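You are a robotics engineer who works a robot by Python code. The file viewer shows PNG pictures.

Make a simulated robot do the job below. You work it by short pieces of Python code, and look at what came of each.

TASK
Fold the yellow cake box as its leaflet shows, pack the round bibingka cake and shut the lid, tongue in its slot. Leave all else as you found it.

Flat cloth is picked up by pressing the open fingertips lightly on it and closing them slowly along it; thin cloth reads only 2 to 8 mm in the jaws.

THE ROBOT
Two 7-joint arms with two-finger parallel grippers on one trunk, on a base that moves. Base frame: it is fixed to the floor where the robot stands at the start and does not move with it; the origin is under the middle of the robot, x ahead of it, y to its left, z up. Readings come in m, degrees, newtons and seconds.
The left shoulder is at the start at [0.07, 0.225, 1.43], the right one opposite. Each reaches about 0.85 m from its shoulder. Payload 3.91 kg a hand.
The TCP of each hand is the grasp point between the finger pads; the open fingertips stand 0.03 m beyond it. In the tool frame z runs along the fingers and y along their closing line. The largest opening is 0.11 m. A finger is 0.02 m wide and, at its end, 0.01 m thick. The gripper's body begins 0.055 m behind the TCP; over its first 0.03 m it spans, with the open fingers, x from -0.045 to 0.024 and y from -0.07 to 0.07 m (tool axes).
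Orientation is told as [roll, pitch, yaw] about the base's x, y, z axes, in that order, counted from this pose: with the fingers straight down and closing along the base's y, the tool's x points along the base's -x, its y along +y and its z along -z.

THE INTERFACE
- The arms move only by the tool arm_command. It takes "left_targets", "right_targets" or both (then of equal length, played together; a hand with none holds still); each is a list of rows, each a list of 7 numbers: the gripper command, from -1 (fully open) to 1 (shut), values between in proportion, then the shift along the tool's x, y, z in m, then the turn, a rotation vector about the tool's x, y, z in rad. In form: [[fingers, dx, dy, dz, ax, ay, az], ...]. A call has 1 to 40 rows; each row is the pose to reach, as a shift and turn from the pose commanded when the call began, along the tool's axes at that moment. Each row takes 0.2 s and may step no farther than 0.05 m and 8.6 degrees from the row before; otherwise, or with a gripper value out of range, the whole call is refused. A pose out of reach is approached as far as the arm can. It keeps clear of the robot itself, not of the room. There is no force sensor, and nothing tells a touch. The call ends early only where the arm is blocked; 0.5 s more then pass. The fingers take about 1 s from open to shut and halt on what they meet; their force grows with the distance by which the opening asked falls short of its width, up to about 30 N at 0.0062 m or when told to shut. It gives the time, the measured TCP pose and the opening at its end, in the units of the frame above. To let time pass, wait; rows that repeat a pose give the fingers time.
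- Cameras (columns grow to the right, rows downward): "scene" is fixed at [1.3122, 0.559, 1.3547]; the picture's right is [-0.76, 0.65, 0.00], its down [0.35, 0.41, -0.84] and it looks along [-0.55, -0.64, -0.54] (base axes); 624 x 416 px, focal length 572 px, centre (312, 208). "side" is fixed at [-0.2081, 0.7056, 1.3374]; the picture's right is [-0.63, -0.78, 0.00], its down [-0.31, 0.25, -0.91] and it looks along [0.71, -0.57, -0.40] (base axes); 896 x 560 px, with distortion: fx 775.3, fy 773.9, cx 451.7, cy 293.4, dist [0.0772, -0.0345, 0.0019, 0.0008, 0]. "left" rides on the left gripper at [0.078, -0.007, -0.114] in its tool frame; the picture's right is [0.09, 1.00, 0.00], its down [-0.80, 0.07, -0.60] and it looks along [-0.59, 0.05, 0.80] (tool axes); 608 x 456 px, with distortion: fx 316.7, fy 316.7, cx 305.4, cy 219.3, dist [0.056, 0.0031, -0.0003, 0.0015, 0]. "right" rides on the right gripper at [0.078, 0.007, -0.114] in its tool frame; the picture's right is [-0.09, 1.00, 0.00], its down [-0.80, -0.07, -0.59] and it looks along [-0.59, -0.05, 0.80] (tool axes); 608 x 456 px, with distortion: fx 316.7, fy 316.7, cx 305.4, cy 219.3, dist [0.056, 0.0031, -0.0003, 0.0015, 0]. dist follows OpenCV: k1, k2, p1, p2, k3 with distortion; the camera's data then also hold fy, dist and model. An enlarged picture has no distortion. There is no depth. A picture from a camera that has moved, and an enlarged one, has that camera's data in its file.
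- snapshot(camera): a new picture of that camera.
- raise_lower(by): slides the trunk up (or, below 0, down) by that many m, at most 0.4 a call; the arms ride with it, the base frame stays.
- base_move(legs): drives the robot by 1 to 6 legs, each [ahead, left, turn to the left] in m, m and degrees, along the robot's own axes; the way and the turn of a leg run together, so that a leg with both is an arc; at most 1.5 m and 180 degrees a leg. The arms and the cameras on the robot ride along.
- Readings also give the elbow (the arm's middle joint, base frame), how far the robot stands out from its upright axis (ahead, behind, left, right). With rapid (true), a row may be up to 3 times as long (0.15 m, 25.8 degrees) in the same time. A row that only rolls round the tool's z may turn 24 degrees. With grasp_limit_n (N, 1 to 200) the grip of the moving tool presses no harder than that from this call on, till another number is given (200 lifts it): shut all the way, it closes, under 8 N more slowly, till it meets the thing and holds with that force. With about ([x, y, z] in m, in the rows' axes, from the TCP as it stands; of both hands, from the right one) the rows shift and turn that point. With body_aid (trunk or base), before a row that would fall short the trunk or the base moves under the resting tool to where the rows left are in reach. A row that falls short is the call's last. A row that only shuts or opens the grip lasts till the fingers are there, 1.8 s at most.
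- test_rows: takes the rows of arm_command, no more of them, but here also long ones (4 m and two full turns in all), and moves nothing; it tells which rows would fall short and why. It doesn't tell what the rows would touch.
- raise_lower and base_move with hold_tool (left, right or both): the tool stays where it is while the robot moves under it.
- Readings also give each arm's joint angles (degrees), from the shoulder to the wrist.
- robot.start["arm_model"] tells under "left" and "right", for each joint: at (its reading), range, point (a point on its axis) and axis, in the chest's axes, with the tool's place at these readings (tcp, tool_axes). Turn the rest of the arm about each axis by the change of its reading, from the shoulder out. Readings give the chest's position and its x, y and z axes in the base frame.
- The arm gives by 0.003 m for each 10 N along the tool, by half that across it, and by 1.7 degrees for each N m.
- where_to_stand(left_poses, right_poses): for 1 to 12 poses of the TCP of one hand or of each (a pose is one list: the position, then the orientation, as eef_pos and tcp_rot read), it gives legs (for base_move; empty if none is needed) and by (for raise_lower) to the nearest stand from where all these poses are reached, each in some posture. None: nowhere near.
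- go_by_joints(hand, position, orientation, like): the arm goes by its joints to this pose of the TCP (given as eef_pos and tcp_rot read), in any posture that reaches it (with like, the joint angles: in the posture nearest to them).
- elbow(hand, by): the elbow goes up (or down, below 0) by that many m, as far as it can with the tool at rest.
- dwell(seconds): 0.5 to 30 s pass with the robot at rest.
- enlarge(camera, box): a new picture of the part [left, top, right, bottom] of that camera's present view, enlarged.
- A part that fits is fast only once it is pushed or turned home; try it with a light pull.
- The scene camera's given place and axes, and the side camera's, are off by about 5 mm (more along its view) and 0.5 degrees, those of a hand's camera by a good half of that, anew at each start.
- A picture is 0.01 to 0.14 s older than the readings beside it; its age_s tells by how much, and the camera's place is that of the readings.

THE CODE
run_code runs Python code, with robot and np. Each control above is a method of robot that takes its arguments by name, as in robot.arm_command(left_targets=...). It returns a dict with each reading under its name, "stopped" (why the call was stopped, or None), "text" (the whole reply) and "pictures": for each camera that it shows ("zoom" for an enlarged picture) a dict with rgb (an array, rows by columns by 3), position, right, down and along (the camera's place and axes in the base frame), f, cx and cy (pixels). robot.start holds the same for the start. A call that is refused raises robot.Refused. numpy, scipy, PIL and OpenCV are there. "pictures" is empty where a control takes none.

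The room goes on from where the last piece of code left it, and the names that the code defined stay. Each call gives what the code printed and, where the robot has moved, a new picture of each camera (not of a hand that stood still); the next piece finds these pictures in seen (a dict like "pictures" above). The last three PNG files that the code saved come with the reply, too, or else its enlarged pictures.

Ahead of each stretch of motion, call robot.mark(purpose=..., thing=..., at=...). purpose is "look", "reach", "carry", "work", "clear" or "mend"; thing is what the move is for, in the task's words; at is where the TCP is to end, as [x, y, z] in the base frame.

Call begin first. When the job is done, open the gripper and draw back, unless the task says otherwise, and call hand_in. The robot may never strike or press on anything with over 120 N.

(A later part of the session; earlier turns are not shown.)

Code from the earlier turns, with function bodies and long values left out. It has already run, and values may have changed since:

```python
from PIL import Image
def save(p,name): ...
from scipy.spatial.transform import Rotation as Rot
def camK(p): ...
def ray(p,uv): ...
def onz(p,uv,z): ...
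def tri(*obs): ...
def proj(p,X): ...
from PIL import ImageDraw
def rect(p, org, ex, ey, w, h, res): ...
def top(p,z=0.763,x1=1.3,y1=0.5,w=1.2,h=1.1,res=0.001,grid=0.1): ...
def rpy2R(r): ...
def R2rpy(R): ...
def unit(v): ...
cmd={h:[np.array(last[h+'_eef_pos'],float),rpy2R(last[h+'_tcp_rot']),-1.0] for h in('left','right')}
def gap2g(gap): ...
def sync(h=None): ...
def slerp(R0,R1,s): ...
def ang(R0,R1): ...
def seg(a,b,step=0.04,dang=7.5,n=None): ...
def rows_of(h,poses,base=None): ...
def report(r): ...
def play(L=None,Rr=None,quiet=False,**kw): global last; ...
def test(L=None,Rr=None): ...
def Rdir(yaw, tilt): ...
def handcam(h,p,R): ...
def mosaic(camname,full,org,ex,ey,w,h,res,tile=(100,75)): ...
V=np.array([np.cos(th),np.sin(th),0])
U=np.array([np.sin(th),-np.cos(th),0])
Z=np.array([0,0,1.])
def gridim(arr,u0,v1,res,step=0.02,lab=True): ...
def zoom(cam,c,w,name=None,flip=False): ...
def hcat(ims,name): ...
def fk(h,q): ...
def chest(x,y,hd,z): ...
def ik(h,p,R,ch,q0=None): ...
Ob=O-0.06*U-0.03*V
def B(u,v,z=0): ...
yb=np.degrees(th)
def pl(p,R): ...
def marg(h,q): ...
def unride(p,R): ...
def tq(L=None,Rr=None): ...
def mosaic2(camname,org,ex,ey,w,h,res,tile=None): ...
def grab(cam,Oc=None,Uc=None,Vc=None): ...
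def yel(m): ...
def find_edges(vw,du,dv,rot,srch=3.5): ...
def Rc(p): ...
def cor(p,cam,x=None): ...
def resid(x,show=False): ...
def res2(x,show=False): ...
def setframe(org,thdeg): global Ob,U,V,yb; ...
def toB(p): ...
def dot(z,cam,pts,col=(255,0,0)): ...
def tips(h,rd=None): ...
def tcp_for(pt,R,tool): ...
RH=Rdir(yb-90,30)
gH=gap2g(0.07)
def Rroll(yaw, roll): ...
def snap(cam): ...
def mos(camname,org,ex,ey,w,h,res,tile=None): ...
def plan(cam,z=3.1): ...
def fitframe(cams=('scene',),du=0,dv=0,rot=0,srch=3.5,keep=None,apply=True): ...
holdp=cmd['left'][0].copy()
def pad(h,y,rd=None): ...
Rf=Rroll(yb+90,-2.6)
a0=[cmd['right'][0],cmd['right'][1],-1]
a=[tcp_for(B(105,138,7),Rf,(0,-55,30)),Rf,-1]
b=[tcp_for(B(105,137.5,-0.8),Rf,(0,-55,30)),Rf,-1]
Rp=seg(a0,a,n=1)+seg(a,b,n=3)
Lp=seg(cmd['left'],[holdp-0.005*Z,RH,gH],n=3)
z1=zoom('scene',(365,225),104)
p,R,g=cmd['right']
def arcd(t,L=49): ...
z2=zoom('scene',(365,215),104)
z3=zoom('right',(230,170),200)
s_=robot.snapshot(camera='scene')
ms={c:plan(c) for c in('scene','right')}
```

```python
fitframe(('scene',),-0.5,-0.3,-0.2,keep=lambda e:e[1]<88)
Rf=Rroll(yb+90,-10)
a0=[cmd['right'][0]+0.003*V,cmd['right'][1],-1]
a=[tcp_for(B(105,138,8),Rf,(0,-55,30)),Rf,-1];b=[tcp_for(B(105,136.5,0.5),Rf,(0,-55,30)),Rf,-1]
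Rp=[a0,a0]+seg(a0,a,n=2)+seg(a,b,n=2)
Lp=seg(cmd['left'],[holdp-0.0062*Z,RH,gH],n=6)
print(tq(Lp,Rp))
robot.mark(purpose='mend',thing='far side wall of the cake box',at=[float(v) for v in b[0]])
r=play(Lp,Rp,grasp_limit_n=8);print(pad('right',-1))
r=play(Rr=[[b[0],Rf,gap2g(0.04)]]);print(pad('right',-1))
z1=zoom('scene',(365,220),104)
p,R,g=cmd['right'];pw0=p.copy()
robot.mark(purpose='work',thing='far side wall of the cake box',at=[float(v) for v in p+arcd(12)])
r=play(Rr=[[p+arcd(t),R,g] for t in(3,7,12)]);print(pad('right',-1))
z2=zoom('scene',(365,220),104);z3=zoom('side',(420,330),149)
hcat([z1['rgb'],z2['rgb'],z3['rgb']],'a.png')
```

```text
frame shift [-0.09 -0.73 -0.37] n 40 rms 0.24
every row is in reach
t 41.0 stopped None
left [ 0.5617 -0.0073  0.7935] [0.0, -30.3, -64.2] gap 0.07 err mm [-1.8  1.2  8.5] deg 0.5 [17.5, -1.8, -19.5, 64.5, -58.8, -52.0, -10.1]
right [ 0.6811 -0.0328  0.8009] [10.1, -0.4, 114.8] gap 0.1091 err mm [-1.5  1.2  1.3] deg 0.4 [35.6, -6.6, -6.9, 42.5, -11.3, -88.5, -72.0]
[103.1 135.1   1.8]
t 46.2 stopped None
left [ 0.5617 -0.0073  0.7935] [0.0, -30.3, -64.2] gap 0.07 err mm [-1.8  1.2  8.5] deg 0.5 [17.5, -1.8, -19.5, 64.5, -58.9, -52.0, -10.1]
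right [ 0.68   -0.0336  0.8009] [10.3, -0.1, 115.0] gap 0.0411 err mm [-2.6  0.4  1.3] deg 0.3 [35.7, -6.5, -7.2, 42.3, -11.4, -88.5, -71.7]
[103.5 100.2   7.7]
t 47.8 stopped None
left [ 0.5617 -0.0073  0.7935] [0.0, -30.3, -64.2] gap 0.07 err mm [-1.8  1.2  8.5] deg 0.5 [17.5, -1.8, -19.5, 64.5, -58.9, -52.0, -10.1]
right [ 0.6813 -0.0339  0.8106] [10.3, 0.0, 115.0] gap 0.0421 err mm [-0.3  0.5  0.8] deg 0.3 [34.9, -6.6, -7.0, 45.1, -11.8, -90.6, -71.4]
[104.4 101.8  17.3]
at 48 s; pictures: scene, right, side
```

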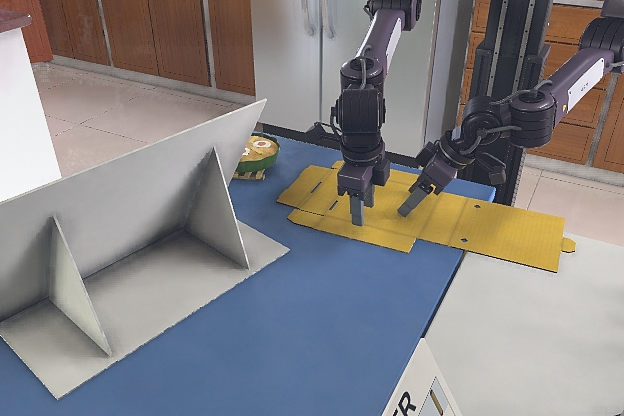

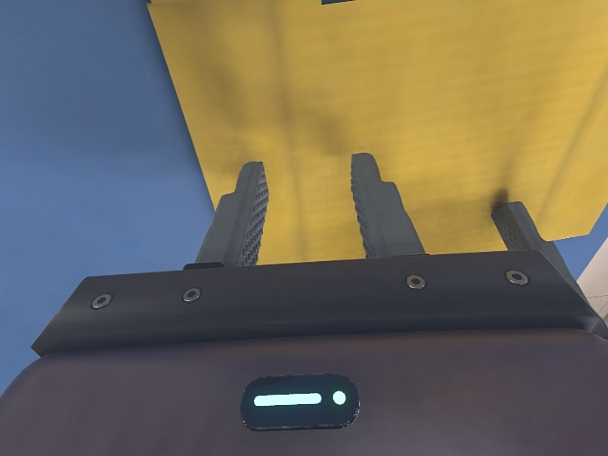

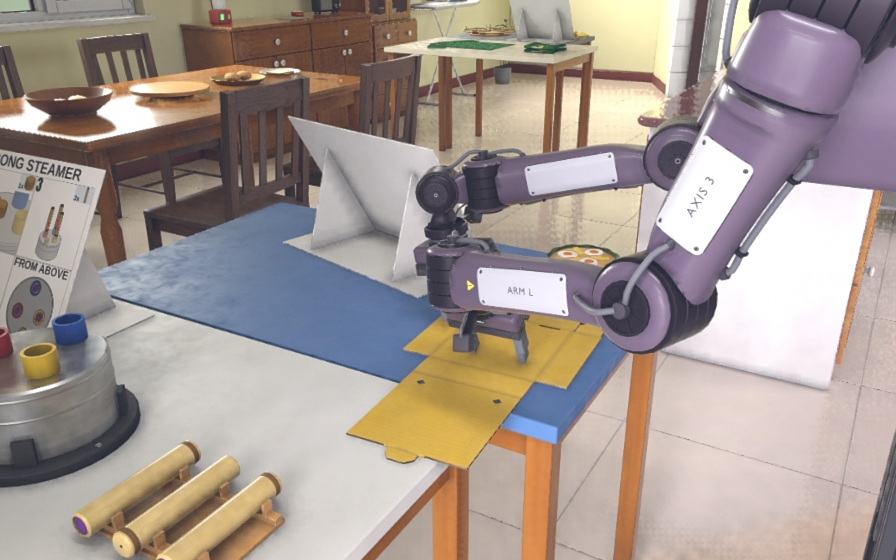

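```python
def zc_(cam,X,w=None):
    f=snap(cam);c=proj(f,X)[0];w=w or {'scene':104,'side':149,'left':102,'right':102}[cam]
    return cor(zoom(cam,c,w),cam)
def marks(z,pts,lines=(),scale=1,crop=None):
    im=Image.fromarray(z['rgb']);off=np.zeros(2)
    if crop is not None:
        c=proj(z,crop[0])[0];off=np.round(c-crop[1]);im=im.crop((off[0],off[1],off[0]+2*crop[1],off[1]+2*crop[1]))
    im=im.resize((im.size[0]*scale,im.size[1]*scale),Image.BICUBIC);d=ImageDraw.Draw(im)
    for u,v in (proj(z,pts)-off)*scale if len(pts) else []: d.ellipse([u-2,v-2,u+2,v+2],fill=(255,0,0))
    for a,b in lines:
        q=(proj(z,[a,b])-off)*scale;d.line([tuple(q[0]),tuple(q[1])],fill=(255,0,0))
    return np.array(im)
X=B(0,134,3)
pts=[B(0,134,z) for z in(0,3,6,9)]+[B(0,88,0),B(0,88,3),B(-20,86.3,3),B(-20,86.3,0)]
o=[marks(zc_(c,B(0,115,3)),pts,scale=3,crop=(B(0,112,3),110)) for c in('scene','side')]
hcat(o,'a.png')
```

```text
at 48 s; pictures: a.png
```

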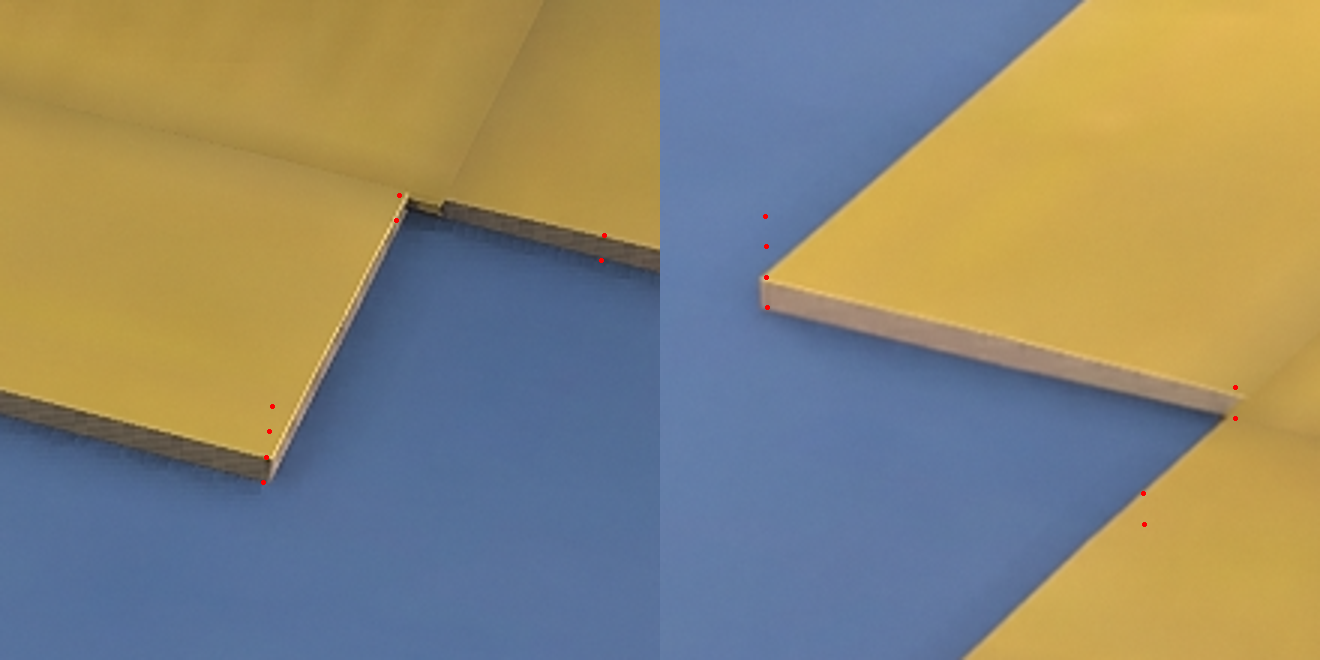

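```python
RH=Rdir(yb-90,30)
def hold(u,v,z,R=None,g=-1):
    R=RH if R is None else R
    return [tcp_for(B(u,v,z),R,(10,0,30)),R,g]
c0=cmd['left']
up=[c0[0]+0.014*Z,c0[1],c0[2]]
Lp=[[c0[0]+0.007*Z,c0[1],c0[2]],up,hold(44,-15,9),hold(48,-19,9),hold(50,-20,8),hold(50,-20,4),hold(50,-20,0),hold(50,-20,-1.5)]
Rf=Rroll(yb+90,-15)
Rp=seg(cmd['right'],[tcp_for(B(125,135,40),Rf,(0,-55,30)),Rf,-1],n=4)
print(tq(Lp,Rp+[Rp[-1]]*4))
robot.mark(purpose='mend',thing='yellow cake box',at=[float(v) for v in Lp[-1][0]])
r=play(Lp,Rp,grasp_limit_n=200)
Lp=seg(cmd['left'],hold(50,-70,-1.5),n=6);Rp=seg(cmd['right'],[cmd['right'][0]-0.04*V,Rf,-1],n=6)
robot.mark(purpose='carry',thing='yellow cake box',at=[float(v) for v in Lp[-1][0]])
r=play(Lp,Rp)
m=mos('scene',B(-280,140,3),U,-V,0.6,0.36,0.0004);gridim(m,-0.28,0.14,0.0004).save('a.png')
```

```text
every row is in reach
t 49.7 stopped None
left [ 0.5586 -0.0238  0.7937] [0.1, -30.1, -65.1] gap 0.1103 err mm [-0.6 -0.2  4.2] deg 0.1 [16.5, -2.3, -21.3, 65.9, -58.1, -52.7, -9.7]
right [ 0.6925 -0.0498  0.8429] [15.2, -0.4, 114.8] gap 0.1098 err mm [-0.4  1.4 -0.3] deg 0.5 [37.8, -6.3, -2.7, 45.7, -13.3, -98.9, -73.0]
t 51.3 stopped None
left [ 0.5142 -0.0431  0.7941] [0.2, -30.3, -64.9] gap 0.1093 err mm [0.4 1.5 4.6] deg 0.5 [7.4, -0.6, -22.7, 77.0, -57.6, -54.8, -8.0]
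right [ 0.655  -0.0682  0.8438] [15.2, -0.4, 114.8] gap 0.1098 err mm [-1.6 -0.1  0.6] deg 0.5 [27.1, -6.7, -2.3, 61.3, -15.3, -104.3, -71.8]
at 51 s; pictures: scene, right, left, side, a.png
```

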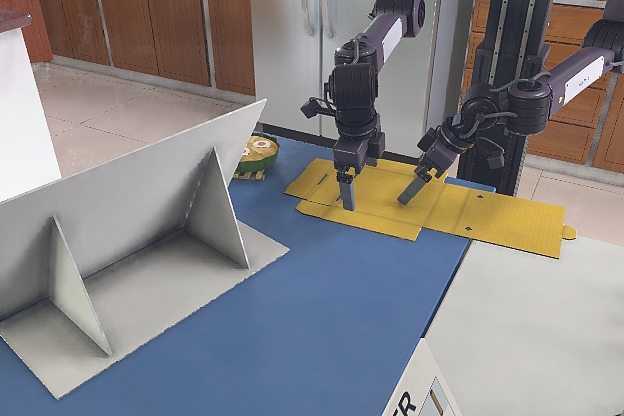

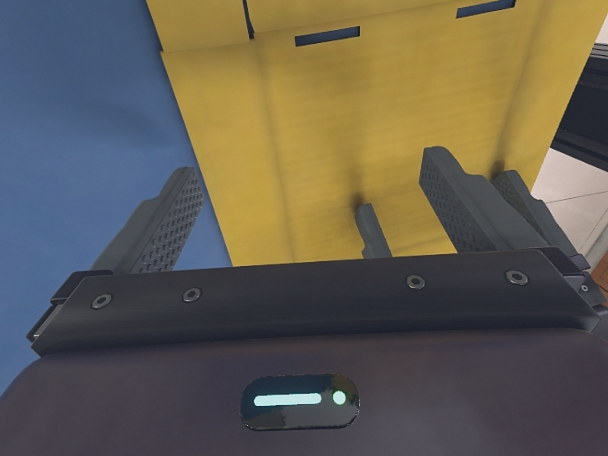

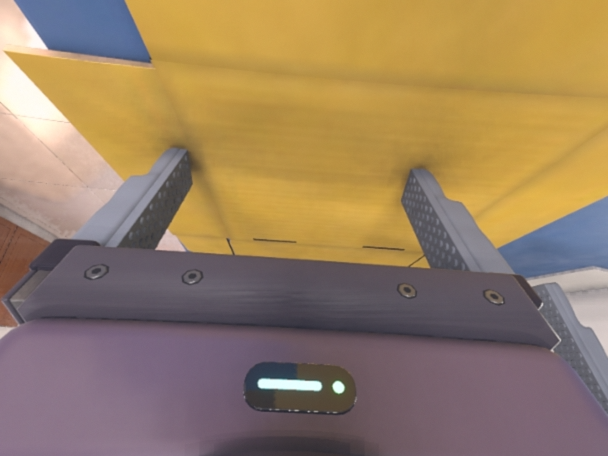

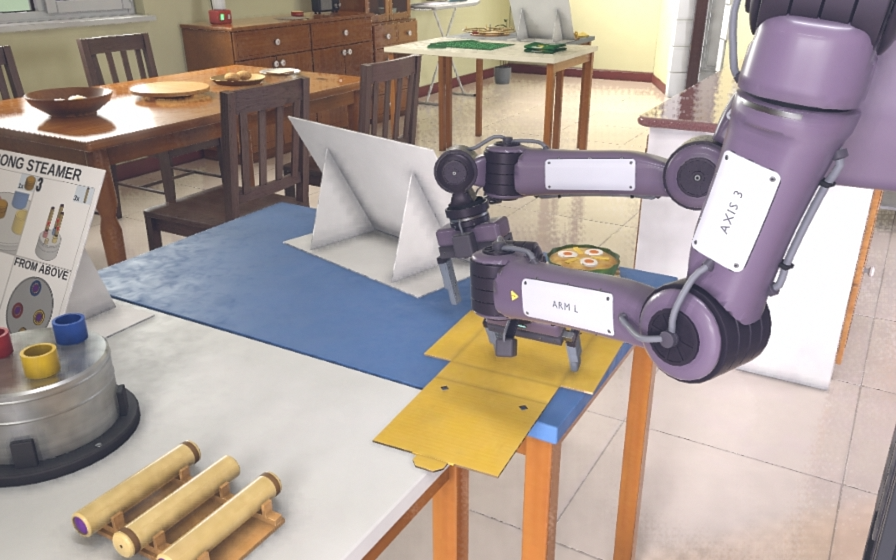

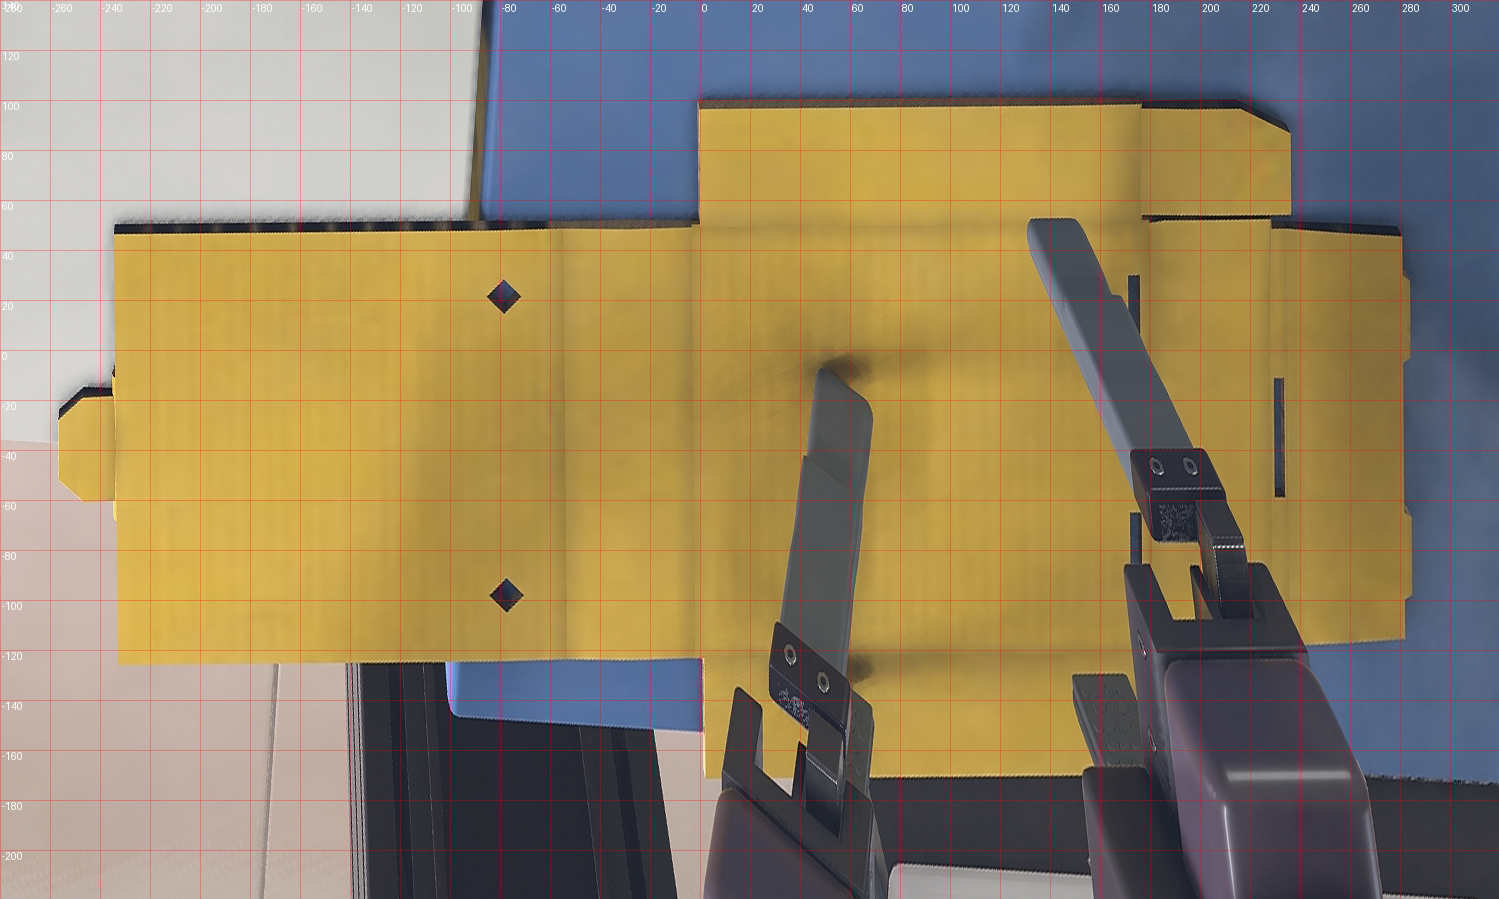

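```python
EDGE=[B(0,-153,0),B(270,-170,0)]
def edge_v(u):
    a,b=toB(EDGE[0]),toB(EDGE[1]);return a[1]+(b[1]-a[1])*(u-a[0])/(b[0]-a[0])
fitframe(('scene',),1,-34.5,0.6)
print(Ob,yb,edge_v(50),edge_v(215),toB(cmd['left'][0]+RH@np.array([0.01,0,0.03])))
keep=(Ob.copy(),yb);setframe(B(0,-66,0),yb-2.5)
print('edge then',edge_v(50),edge_v(215))
RH2=Rdir(yb-90,30)
Lend=hold(50,-57,-1.5,RH2)
print('L',tq(L=[Lend]))
for roll in(20,25,30,35):
    Rf=Rroll(yb+90,-roll)
    w=[tcp_for(B(125,122,6),Rf,(0,-55,30)),Rf,-1];R2=Rroll(yb+90,0);w2=[tcp_for(B(125,66,32),R2,(0,-55,30)),R2,-1]
    print(roll,tq(L=[Lend,Lend],Rr=[w,w2])[:200])
for tilt in(40,50):
    Rn=Rdir(yb,tilt);Lh=hold(50,0,-1.5,RH2,gap2g(0.07))
    seq=[[tcp_for(B(*b),Rn,(-10,0,30)),Rn,0.5] for b in[(130,-150,70),(130,-150,-15),(130,-115,-20),(130,-90,35),(130,-65,32),(215,-110,30),(215,-72,-15),(190,-72,40)]]
    print(tilt,tq(L=[Lh]*len(seq),Rr=seq)[:300])
setframe(*keep)
```

```text
frame shift [  0.96 -37.2    0.5 ] n 45 rms 0.39
[0.5256 0.0079 0.76  ] 25.385893987846163 -119.53768062245275 -131.3976287513894 [ 48.7 -33.2  -1.5]
edge then -51.19970414201183 -55.837278106508876
L every row is in reach
20 every row is in reach
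25 every row is in reach
30 every row is in reach
35 every row is in reach
40 right hand would fall short: row 1, 2, 3, 4, 5, 6, 7, 8 (row 1: the arm would meet the robot's body; short by 0.197 m and 61.0 degrees; another posture of the arm reaches the last pose; with body_aid the robot looks for a place from which the rows are in reach)
50 right hand would fall short: row 1, 2, 3, 4, 5, 6, 7, 8 (row 1: the arm would meet the robot's body; short by 0.224 m and 73.0 degrees; another posture of the arm reaches the last pose; with body_aid the robot looks for a place from which the rows are in reach)
at 51 s; pictures: scene, side, 411_zoom.png, 412_zoom.png, 413_zoom.png
```

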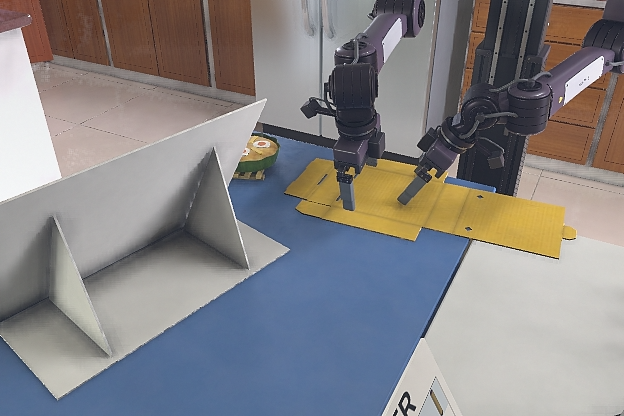

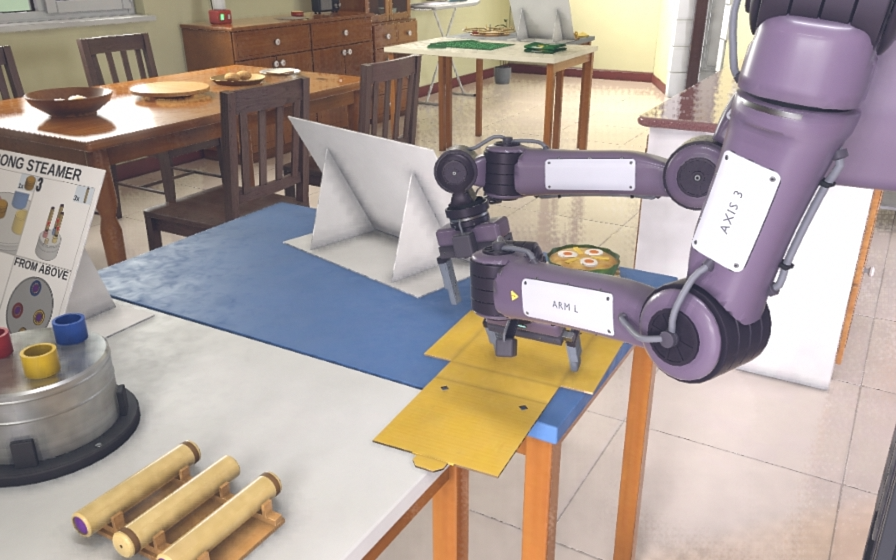

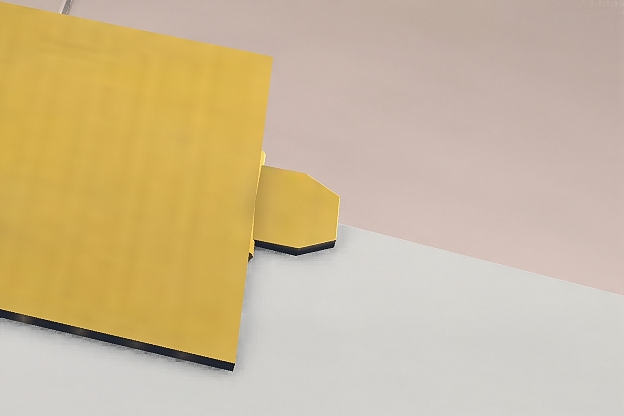

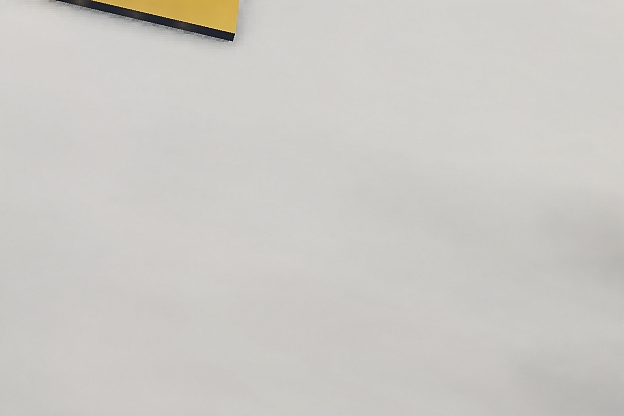

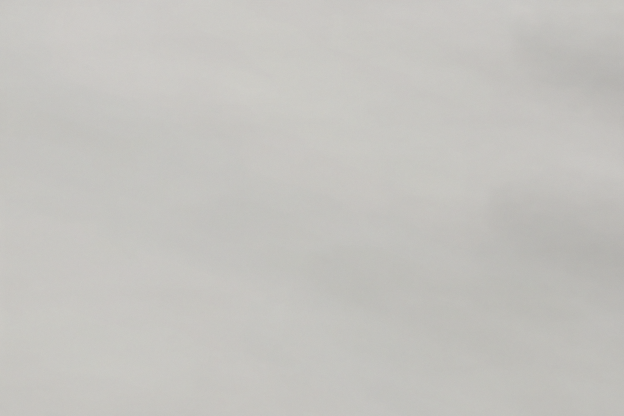

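```python
RH2=Rdir(yb-93,30)
Lp=seg(cmd['left'],hold(50,-33-88,-1.0,RH2),n=10)
Rf=Rroll(yb+87.5,-30)
Rp=seg(cmd['right'],[tcp_for(B(128,85,30),Rf,(0,-55,30)),Rf,-1],n=10)
print(tq(Lp,Rp))
robot.mark(purpose='carry',thing='yellow cake box',at=[float(v) for v in Lp[-1][0]])
r=play(Lp,Rp)
setframe(B(0,-65,0),yb-2)
m=mos('scene',B(-280,160,3),U,-V,0.6,0.32,0.0004);gridim(m,-0.28,0.16,0.0004).save('a.png')
```

```text
every row is in reach
t 53.8 stopped None
left [ 0.437  -0.0819  0.793 ] [0.6, -30.1, -67.6] gap 0.11 err mm [1.7 1.4 3. ] deg 0.6 [-4.8, 4.8, -29.5, 91.3, -53.3, -55.5, -7.6]
right [ 0.6267 -0.0834  0.8437] [30.1, -0.4, 112.9] gap 0.1098 err mm [-0.5  0.6  0.2] deg 0.4 [30.4, -8.2, 1.6, 53.5, -13.5, -114.7, -72.3]
at 54 s; pictures: scene, right, left, side, a.png
```

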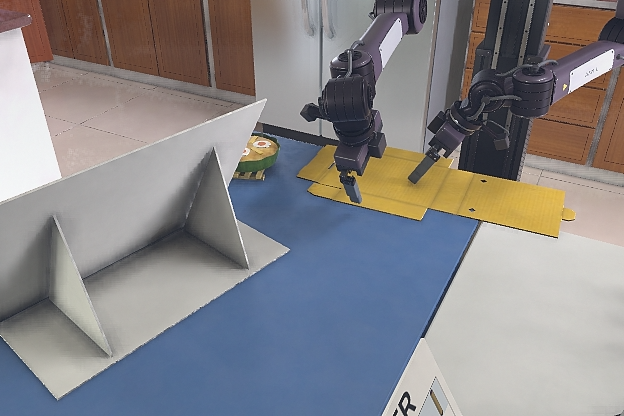

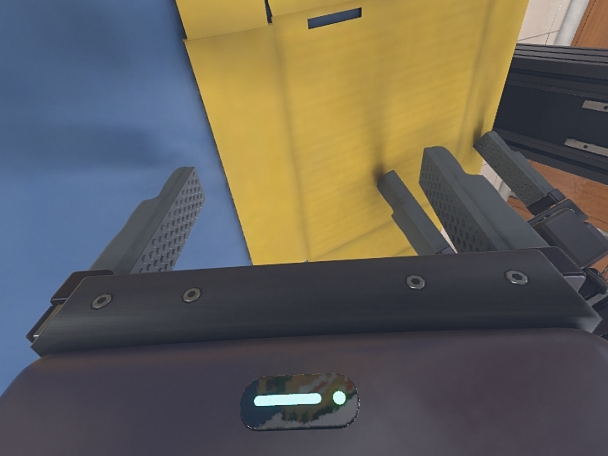

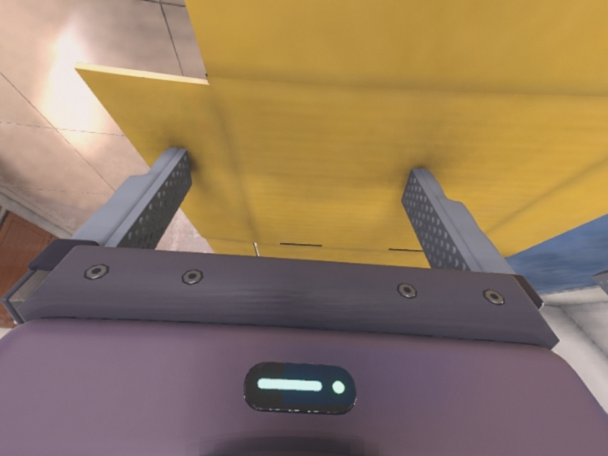

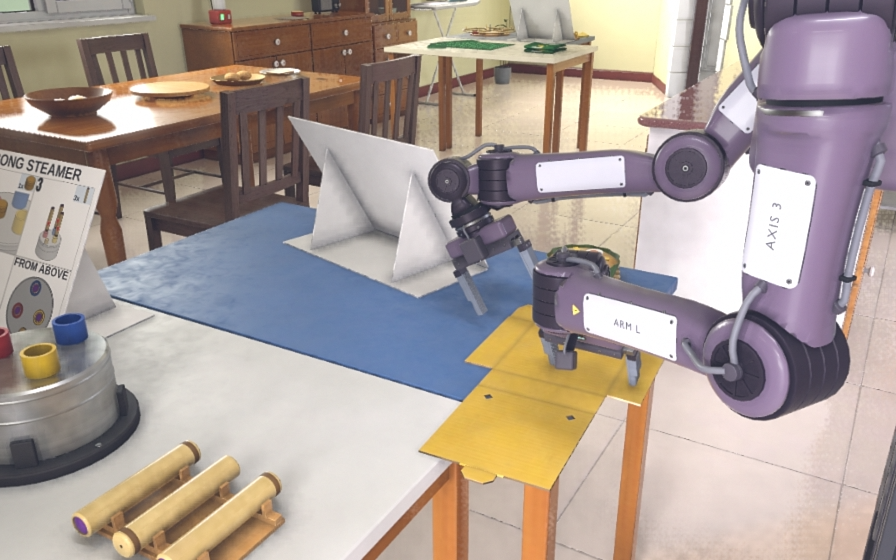

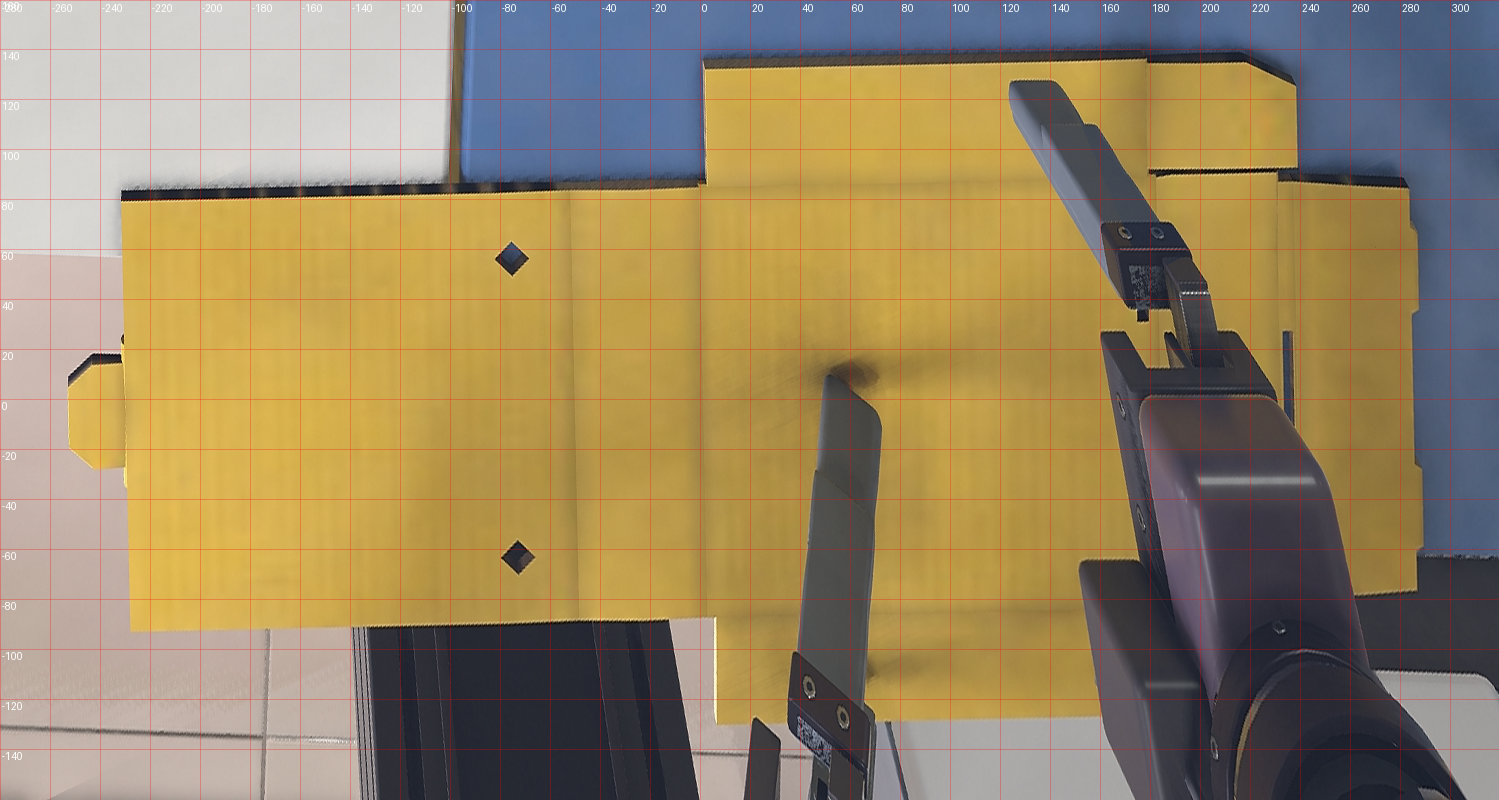

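```python
fitframe(('scene',),4,2.5,1.2,keep=lambda e:e[1]>-88)
print(Ob,yb,edge_v(50),edge_v(215),toB(cmd['left'][0]+cmd['left'][1]@np.array([0.01,0,0.03])))
def rot_about(pose,pt,axis,deg):
    Q=Rot.from_rotvec(unit(axis)*np.radians(deg)).as_matrix()
    return [np.array(pt)+Q@(pose[0]-np.array(pt)),Q@pose[1],pose[2]]
flatL=[cmd['left'][0].copy(),cmd['left'][1].copy(),-1]
piv=B(50,edge_v(50),0);eax=unit(EDGE[1]-EDGE[0])
Lp=[rot_about([flatL[0]+0.004*Z*min(1,k/2),flatL[1],-1],piv,eax,a) for k,a in enumerate((2,5,8,11),1)]
print(tq(Lp))
robot.mark(purpose='work',thing='far side wall of the cake box',at=[float(v) for v in Lp[-1][0]])
r=play(Lp)
pts=[B(0,134,z) for z in range(0,50,10)]+[B(176,134,z) for z in range(0,50,10)]
hcat([marks(zc_('scene',B(60,100,10),170),pts),marks(zc_('side',B(40,100,10),200),pts)],'a.png')
```

```text
frame shift [ 4.97 -1.21  1.24] n 31 rms 0.21
[ 0.4678 -0.025   0.76  ] 24.62569447585208 -52.793372824879675 -62.44535357275083 [ 45.8 -54.   -1. ]
every row is in reach
t 55.0 stopped None
left [ 0.4274 -0.0837  0.7948] [12.5, -29.8, -73.7] gap 0.1099 err mm [-1.9  1.9  1.7] deg 0.3 [-8.3, 13.5, -39.9, 98.8, -31.4, -49.9, -19.4]
right [ 0.6265 -0.0834  0.8439] [30.1, -0.4, 112.9] gap 0.1098 err mm [-0.7  0.6  0.4] deg 0.4 [30.5, -8.2, 1.6, 53.5, -13.5, -114.7, -72.3]
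at 55 s; pictures: scene, left, side, a.png
```

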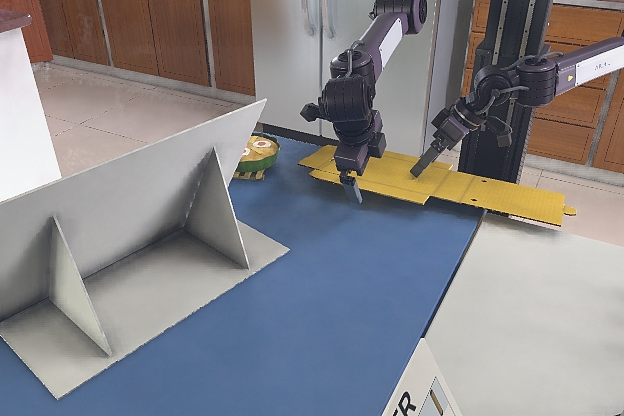

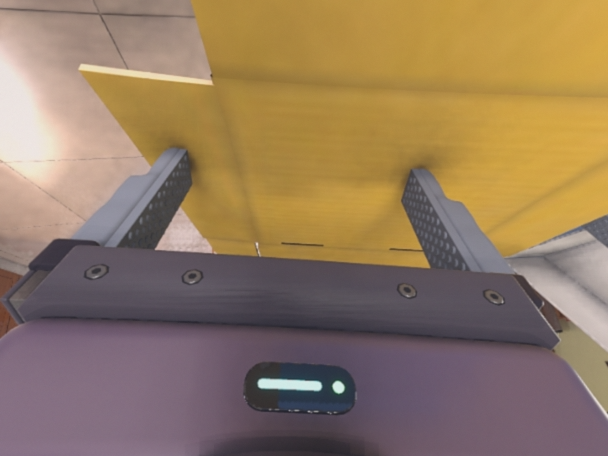

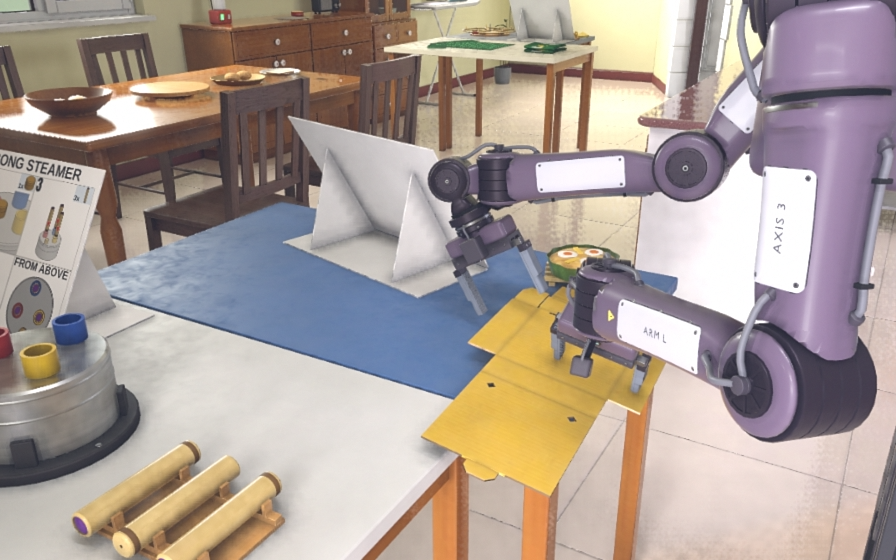

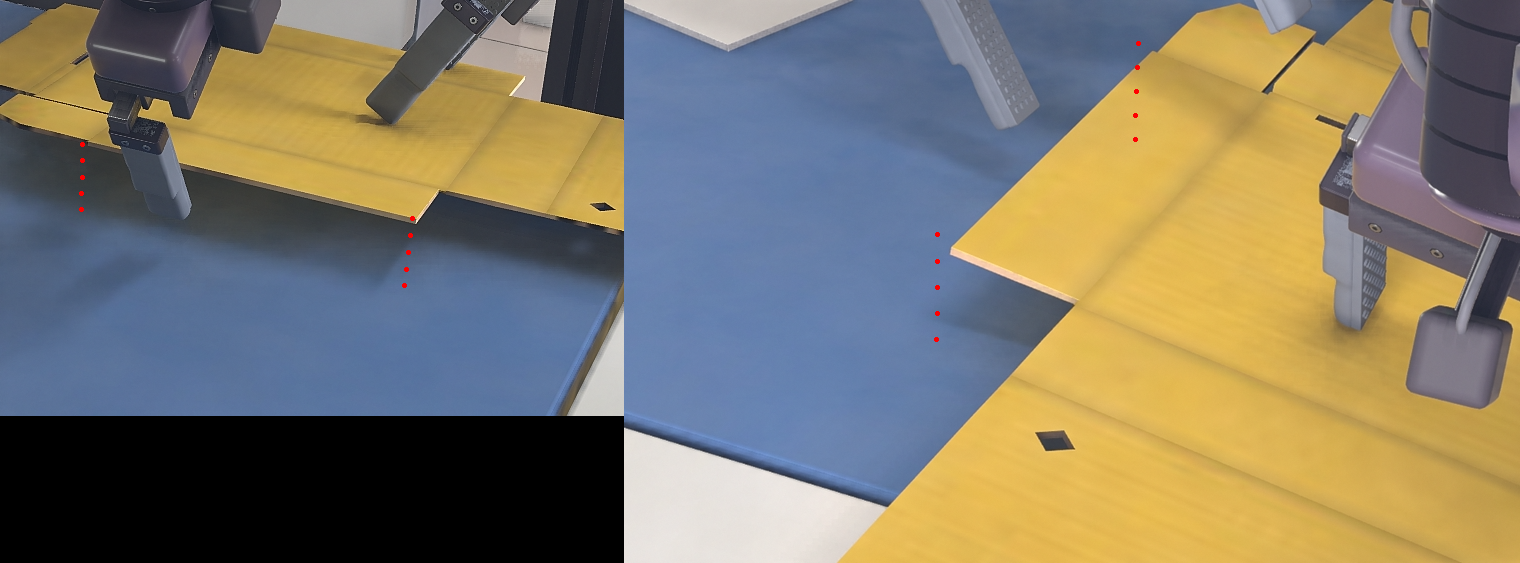

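```python
def farpose(v,z,roll,u=112,g=-1):
    R=Rroll(yb+90,-roll);return [tcp_for(B(u,v,z),R,(0,-55,30)),R,g]
sync('right')
Rp=seg(cmd['right'],farpose(138,12,28),n=2)+seg(farpose(138,12,28),farpose(116,8,28),n=3)
print(tq(Rr=Rp))
robot.mark(purpose='reach',thing='far side wall of the cake box',at=[float(v) for v in Rp[-1][0]])
r=play(Rr=Rp);print(pad('right',-1))
z1=zc_('side',B(60,100,20),200)
farc=flatL[0]+flatL[1]@np.array([0.01,0.06,0.03]);print(toB(farc))
fl=rot_about(flatL,farc,eax,-4);fl[0]=fl[0]-0.004*Z
Lp=seg(cmd['left'],[flatL[0]+0.002*Z,flatL[1],-1],n=5)+seg([flatL[0]+0.002*Z,flatL[1],-1],fl,n=2)
print(tq(Lp))
robot.mark(purpose='work',thing='far side wall of the cake box',at=[float(v) for v in Lp[-1][0]])
r=play(Lp);print(pad('right',-1))
hcat([z1['rgb'],zc_('side',B(60,100,20),200)['rgb']],'a.png')
```

```text
every row is in reach
t 56.3 stopped None
left [ 0.4275 -0.0837  0.7948] [12.4, -29.8, -73.7] gap 0.1099 err mm [-1.8  1.9  1.7] deg 0.3 [-8.3, 13.4, -39.8, 98.7, -31.6, -50.0, -19.3]
right [ 0.5891 -0.0919  0.8204] [28.2, 0.2, 114.3] gap 0.1098 err mm [0.5 0.9 0.1] deg 0.4 [20.9, -8.3, -0.8, 63.2, -15.4, -113.3, -70.9]
[111.8 116.6   8. ]
[48.1  5.9 -1. ]
every row is in reach
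t 58.3 stopped None
left [ 0.4365 -0.0817  0.7961] [-3.2, -30.2, -66.1] gap 0.1092 err mm [-1.   0.7  6. ] deg 1.3 [-3.9, 1.3, -25.2, 88.8, -60.9, -57.9, -4.1]
right [ 0.5893 -0.0924  0.8186] [28.3, 0.3, 114.2] gap 0.1098 err mm [ 0.7  0.4 -1.7] deg 0.6 [21.3, -8.2, -0.8, 62.6, -15.3, -113.1, -70.9]
[112.4 116.5   6.2]
at 58 s; pictures: scene, right, left, side, a.png
```

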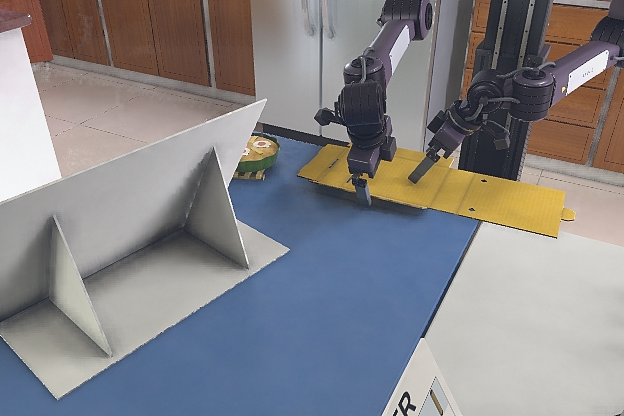

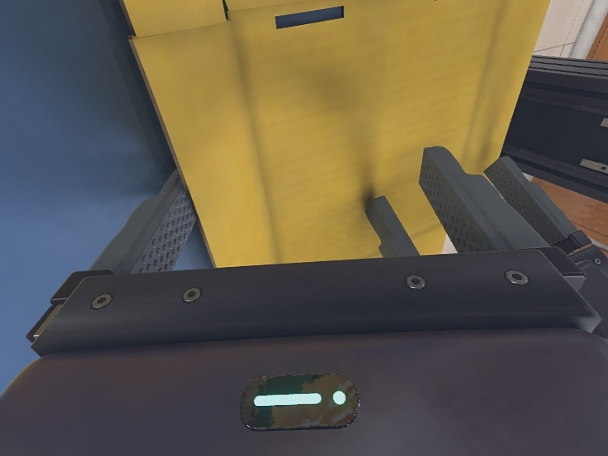

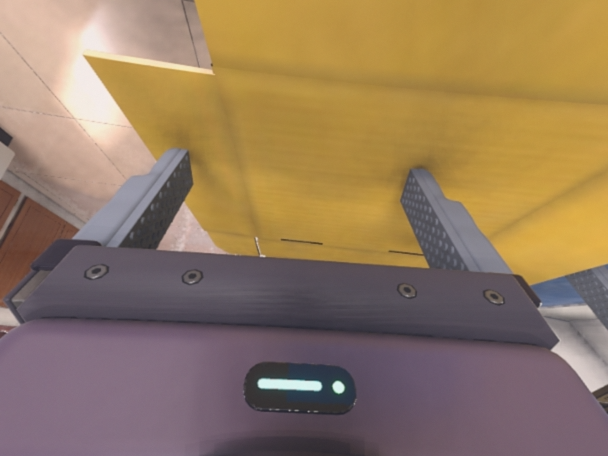

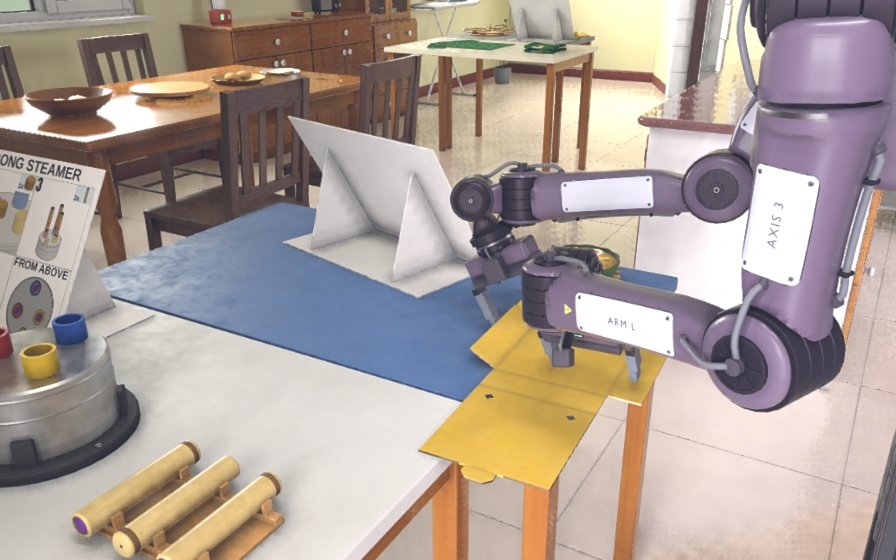

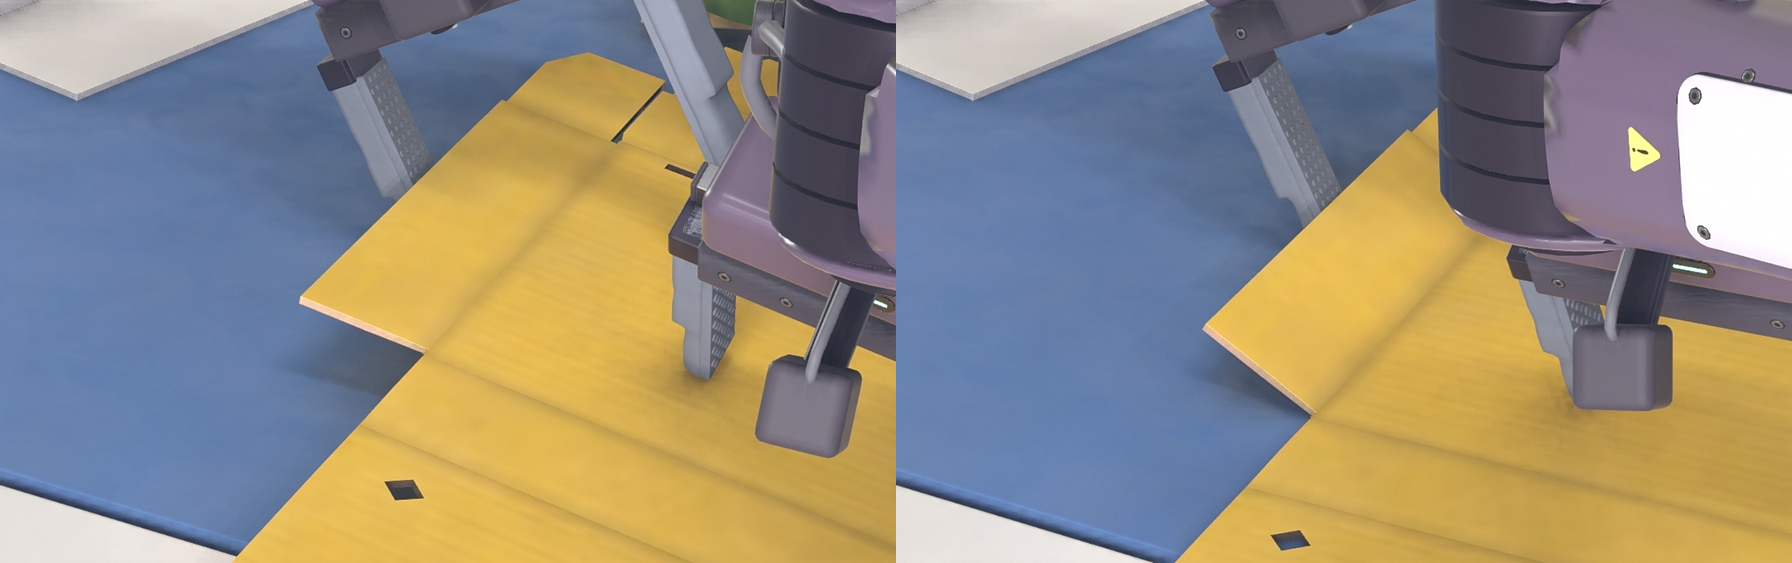

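```python
def far_t(t,s=21):
    a=np.radians(t)
    if t<=90:
        roll=28*(90-t)/60;q=np.radians(roll)
        v=85.5+48.5*np.cos(a)+1.5*np.sin(a)-s*np.sin(q);z=1.5+48.5*np.sin(a)-1.5*np.cos(a)-s*np.cos(q)
    else:
        roll=0;r_=48.5-s+(t-90)*0.25
        v=85.5+r_*np.cos(a)+1.5*np.sin(a);z=1.5+r_*np.sin(a)-1.5*np.cos(a)
    return farpose(v,z,roll)
Rp=[far_t(t) for t in(38,47,56,65,74,82,90,98,106,114)]
print(tq(Rr=Rp))
robot.mark(purpose='work',thing='far side wall of the cake box',at=[float(v) for v in Rp[-1][0]])
r=play(Rr=Rp);print(pad('right',-1))
def wallpts(s=1,u=0): return [B(u,s*(85.5+48.5*np.cos(a)),1.5+48.5*np.sin(a)) for a in np.radians(np.arange(60,131,10))]+[B(u,s*85.5,1.5)]
z1=marks(zc_('side',B(0,80,25)),wallpts());z2=marks(zc_('scene',B(40,80,25)),wallpts())
hcat([z1,z2],'a.png')
```

```text
every row is in reach
t 60.6 stopped None
left [ 0.4366 -0.0814  0.7971] [-3.3, -30.2, -66.2] gap 0.1092 err mm [-0.9  1.   7. ] deg 1.2 [-3.7, 1.2, -25.2, 88.6, -61.1, -57.8, -4.1]
right [ 0.5332 -0.1181  0.8247] [0.0, 0.6, 114.3] gap 0.1098 err mm [2.2 1.1 2. ] deg 0.7 [-7.5, 0.6, -10.4, 101.3, -19.5, -94.0, -62.4]
[112.5  75.6  34.7]
at 61 s; pictures: scene, right, side, a.png
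```

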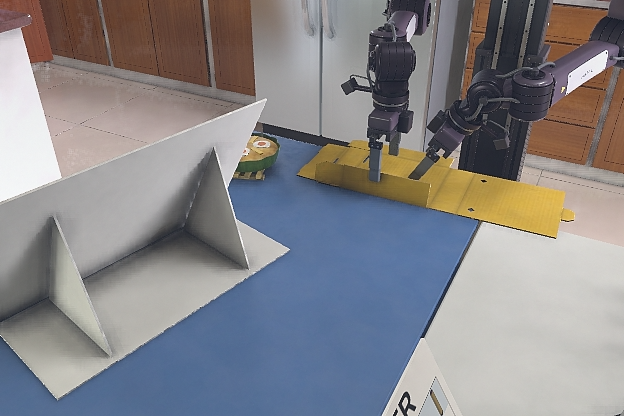

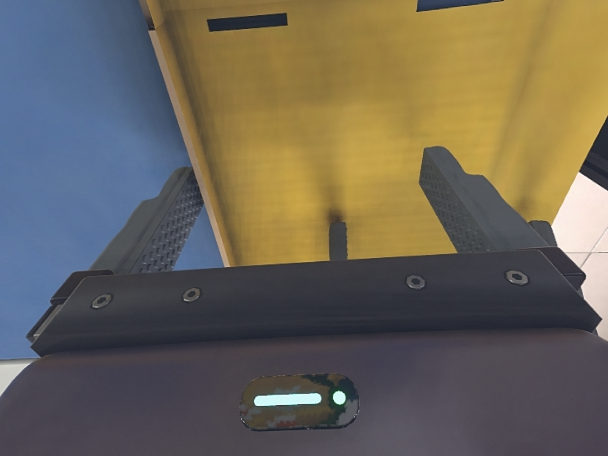

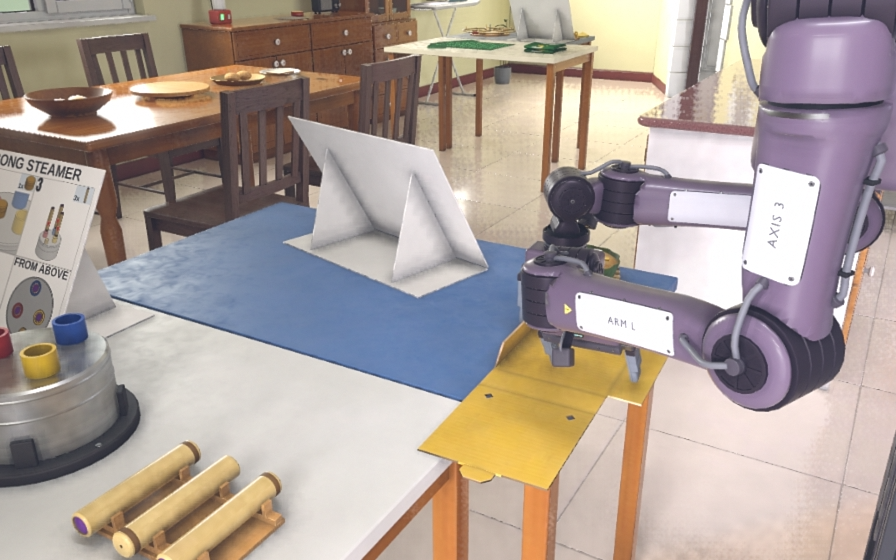

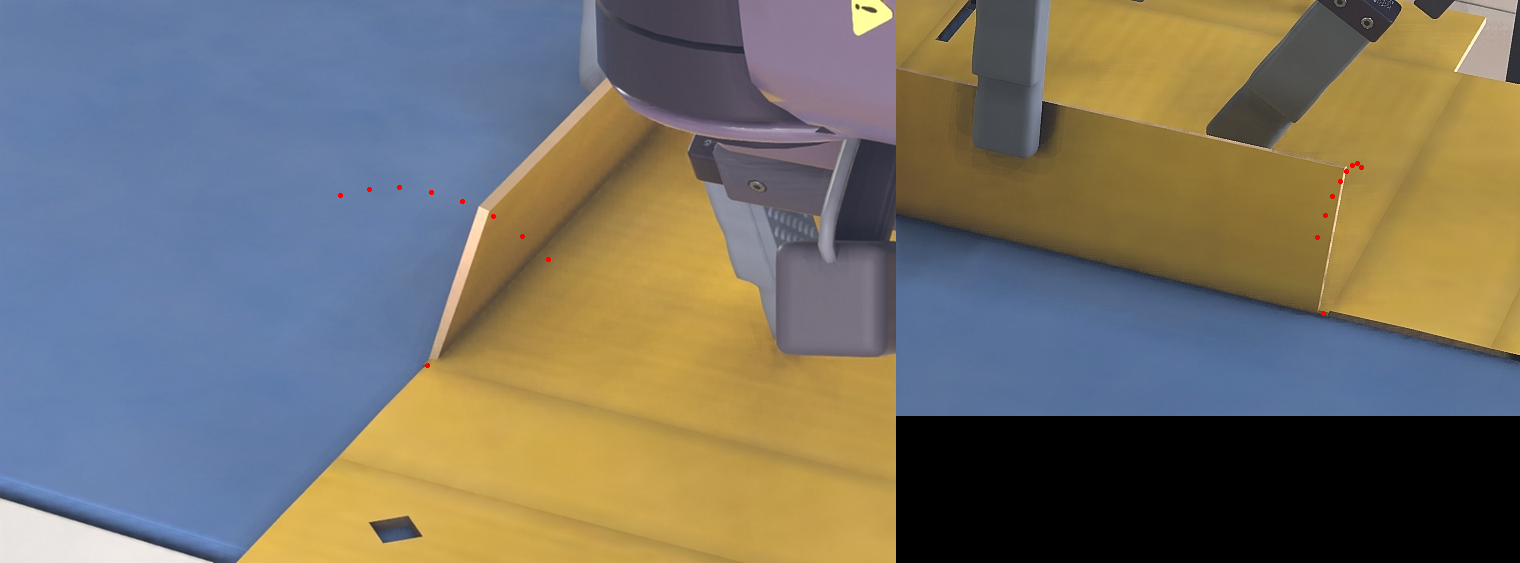

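```python
Rp=[farpose(v,33,0) for v in(82,92,102)]
robot.mark(purpose='work',thing='far side wall of the cake box',at=[float(v) for v in Rp[-1][0]])
r=play(Rr=Rp);print(pad('right',-1))
fitframe(('scene',),0,-1.5,-0.5,keep=lambda e:abs(e[1])<88)
z1=marks(zc_('side',B(0,80,25)),wallpts());z2=marks(zc_('scene',B(40,80,25)),wallpts())
hcat([z1,z2],'a.png')
```

```text
t 61.4 stopped None
left [ 0.4367 -0.0813  0.7971] [-3.3, -30.2, -66.2] gap 0.1089 err mm [-0.8  1.1  7. ] deg 1.2 [-3.7, 1.2, -25.2, 88.5, -61.0, -57.8, -4.2]
right [ 0.556  -0.1074  0.8235] [0.2, 0.2, 114.4] gap 0.1098 err mm [-1.2 -0.2  0.5] deg 0.4 [-2.7, -0.9, -9.1, 96.3, -19.7, -94.2, -63.7]
[112.  100.7  33.3]
frame shift [ 0.82 -1.25 -0.97] n 25 rms 0.18
at 61 s; pictures: scene, right, side, a.png
```

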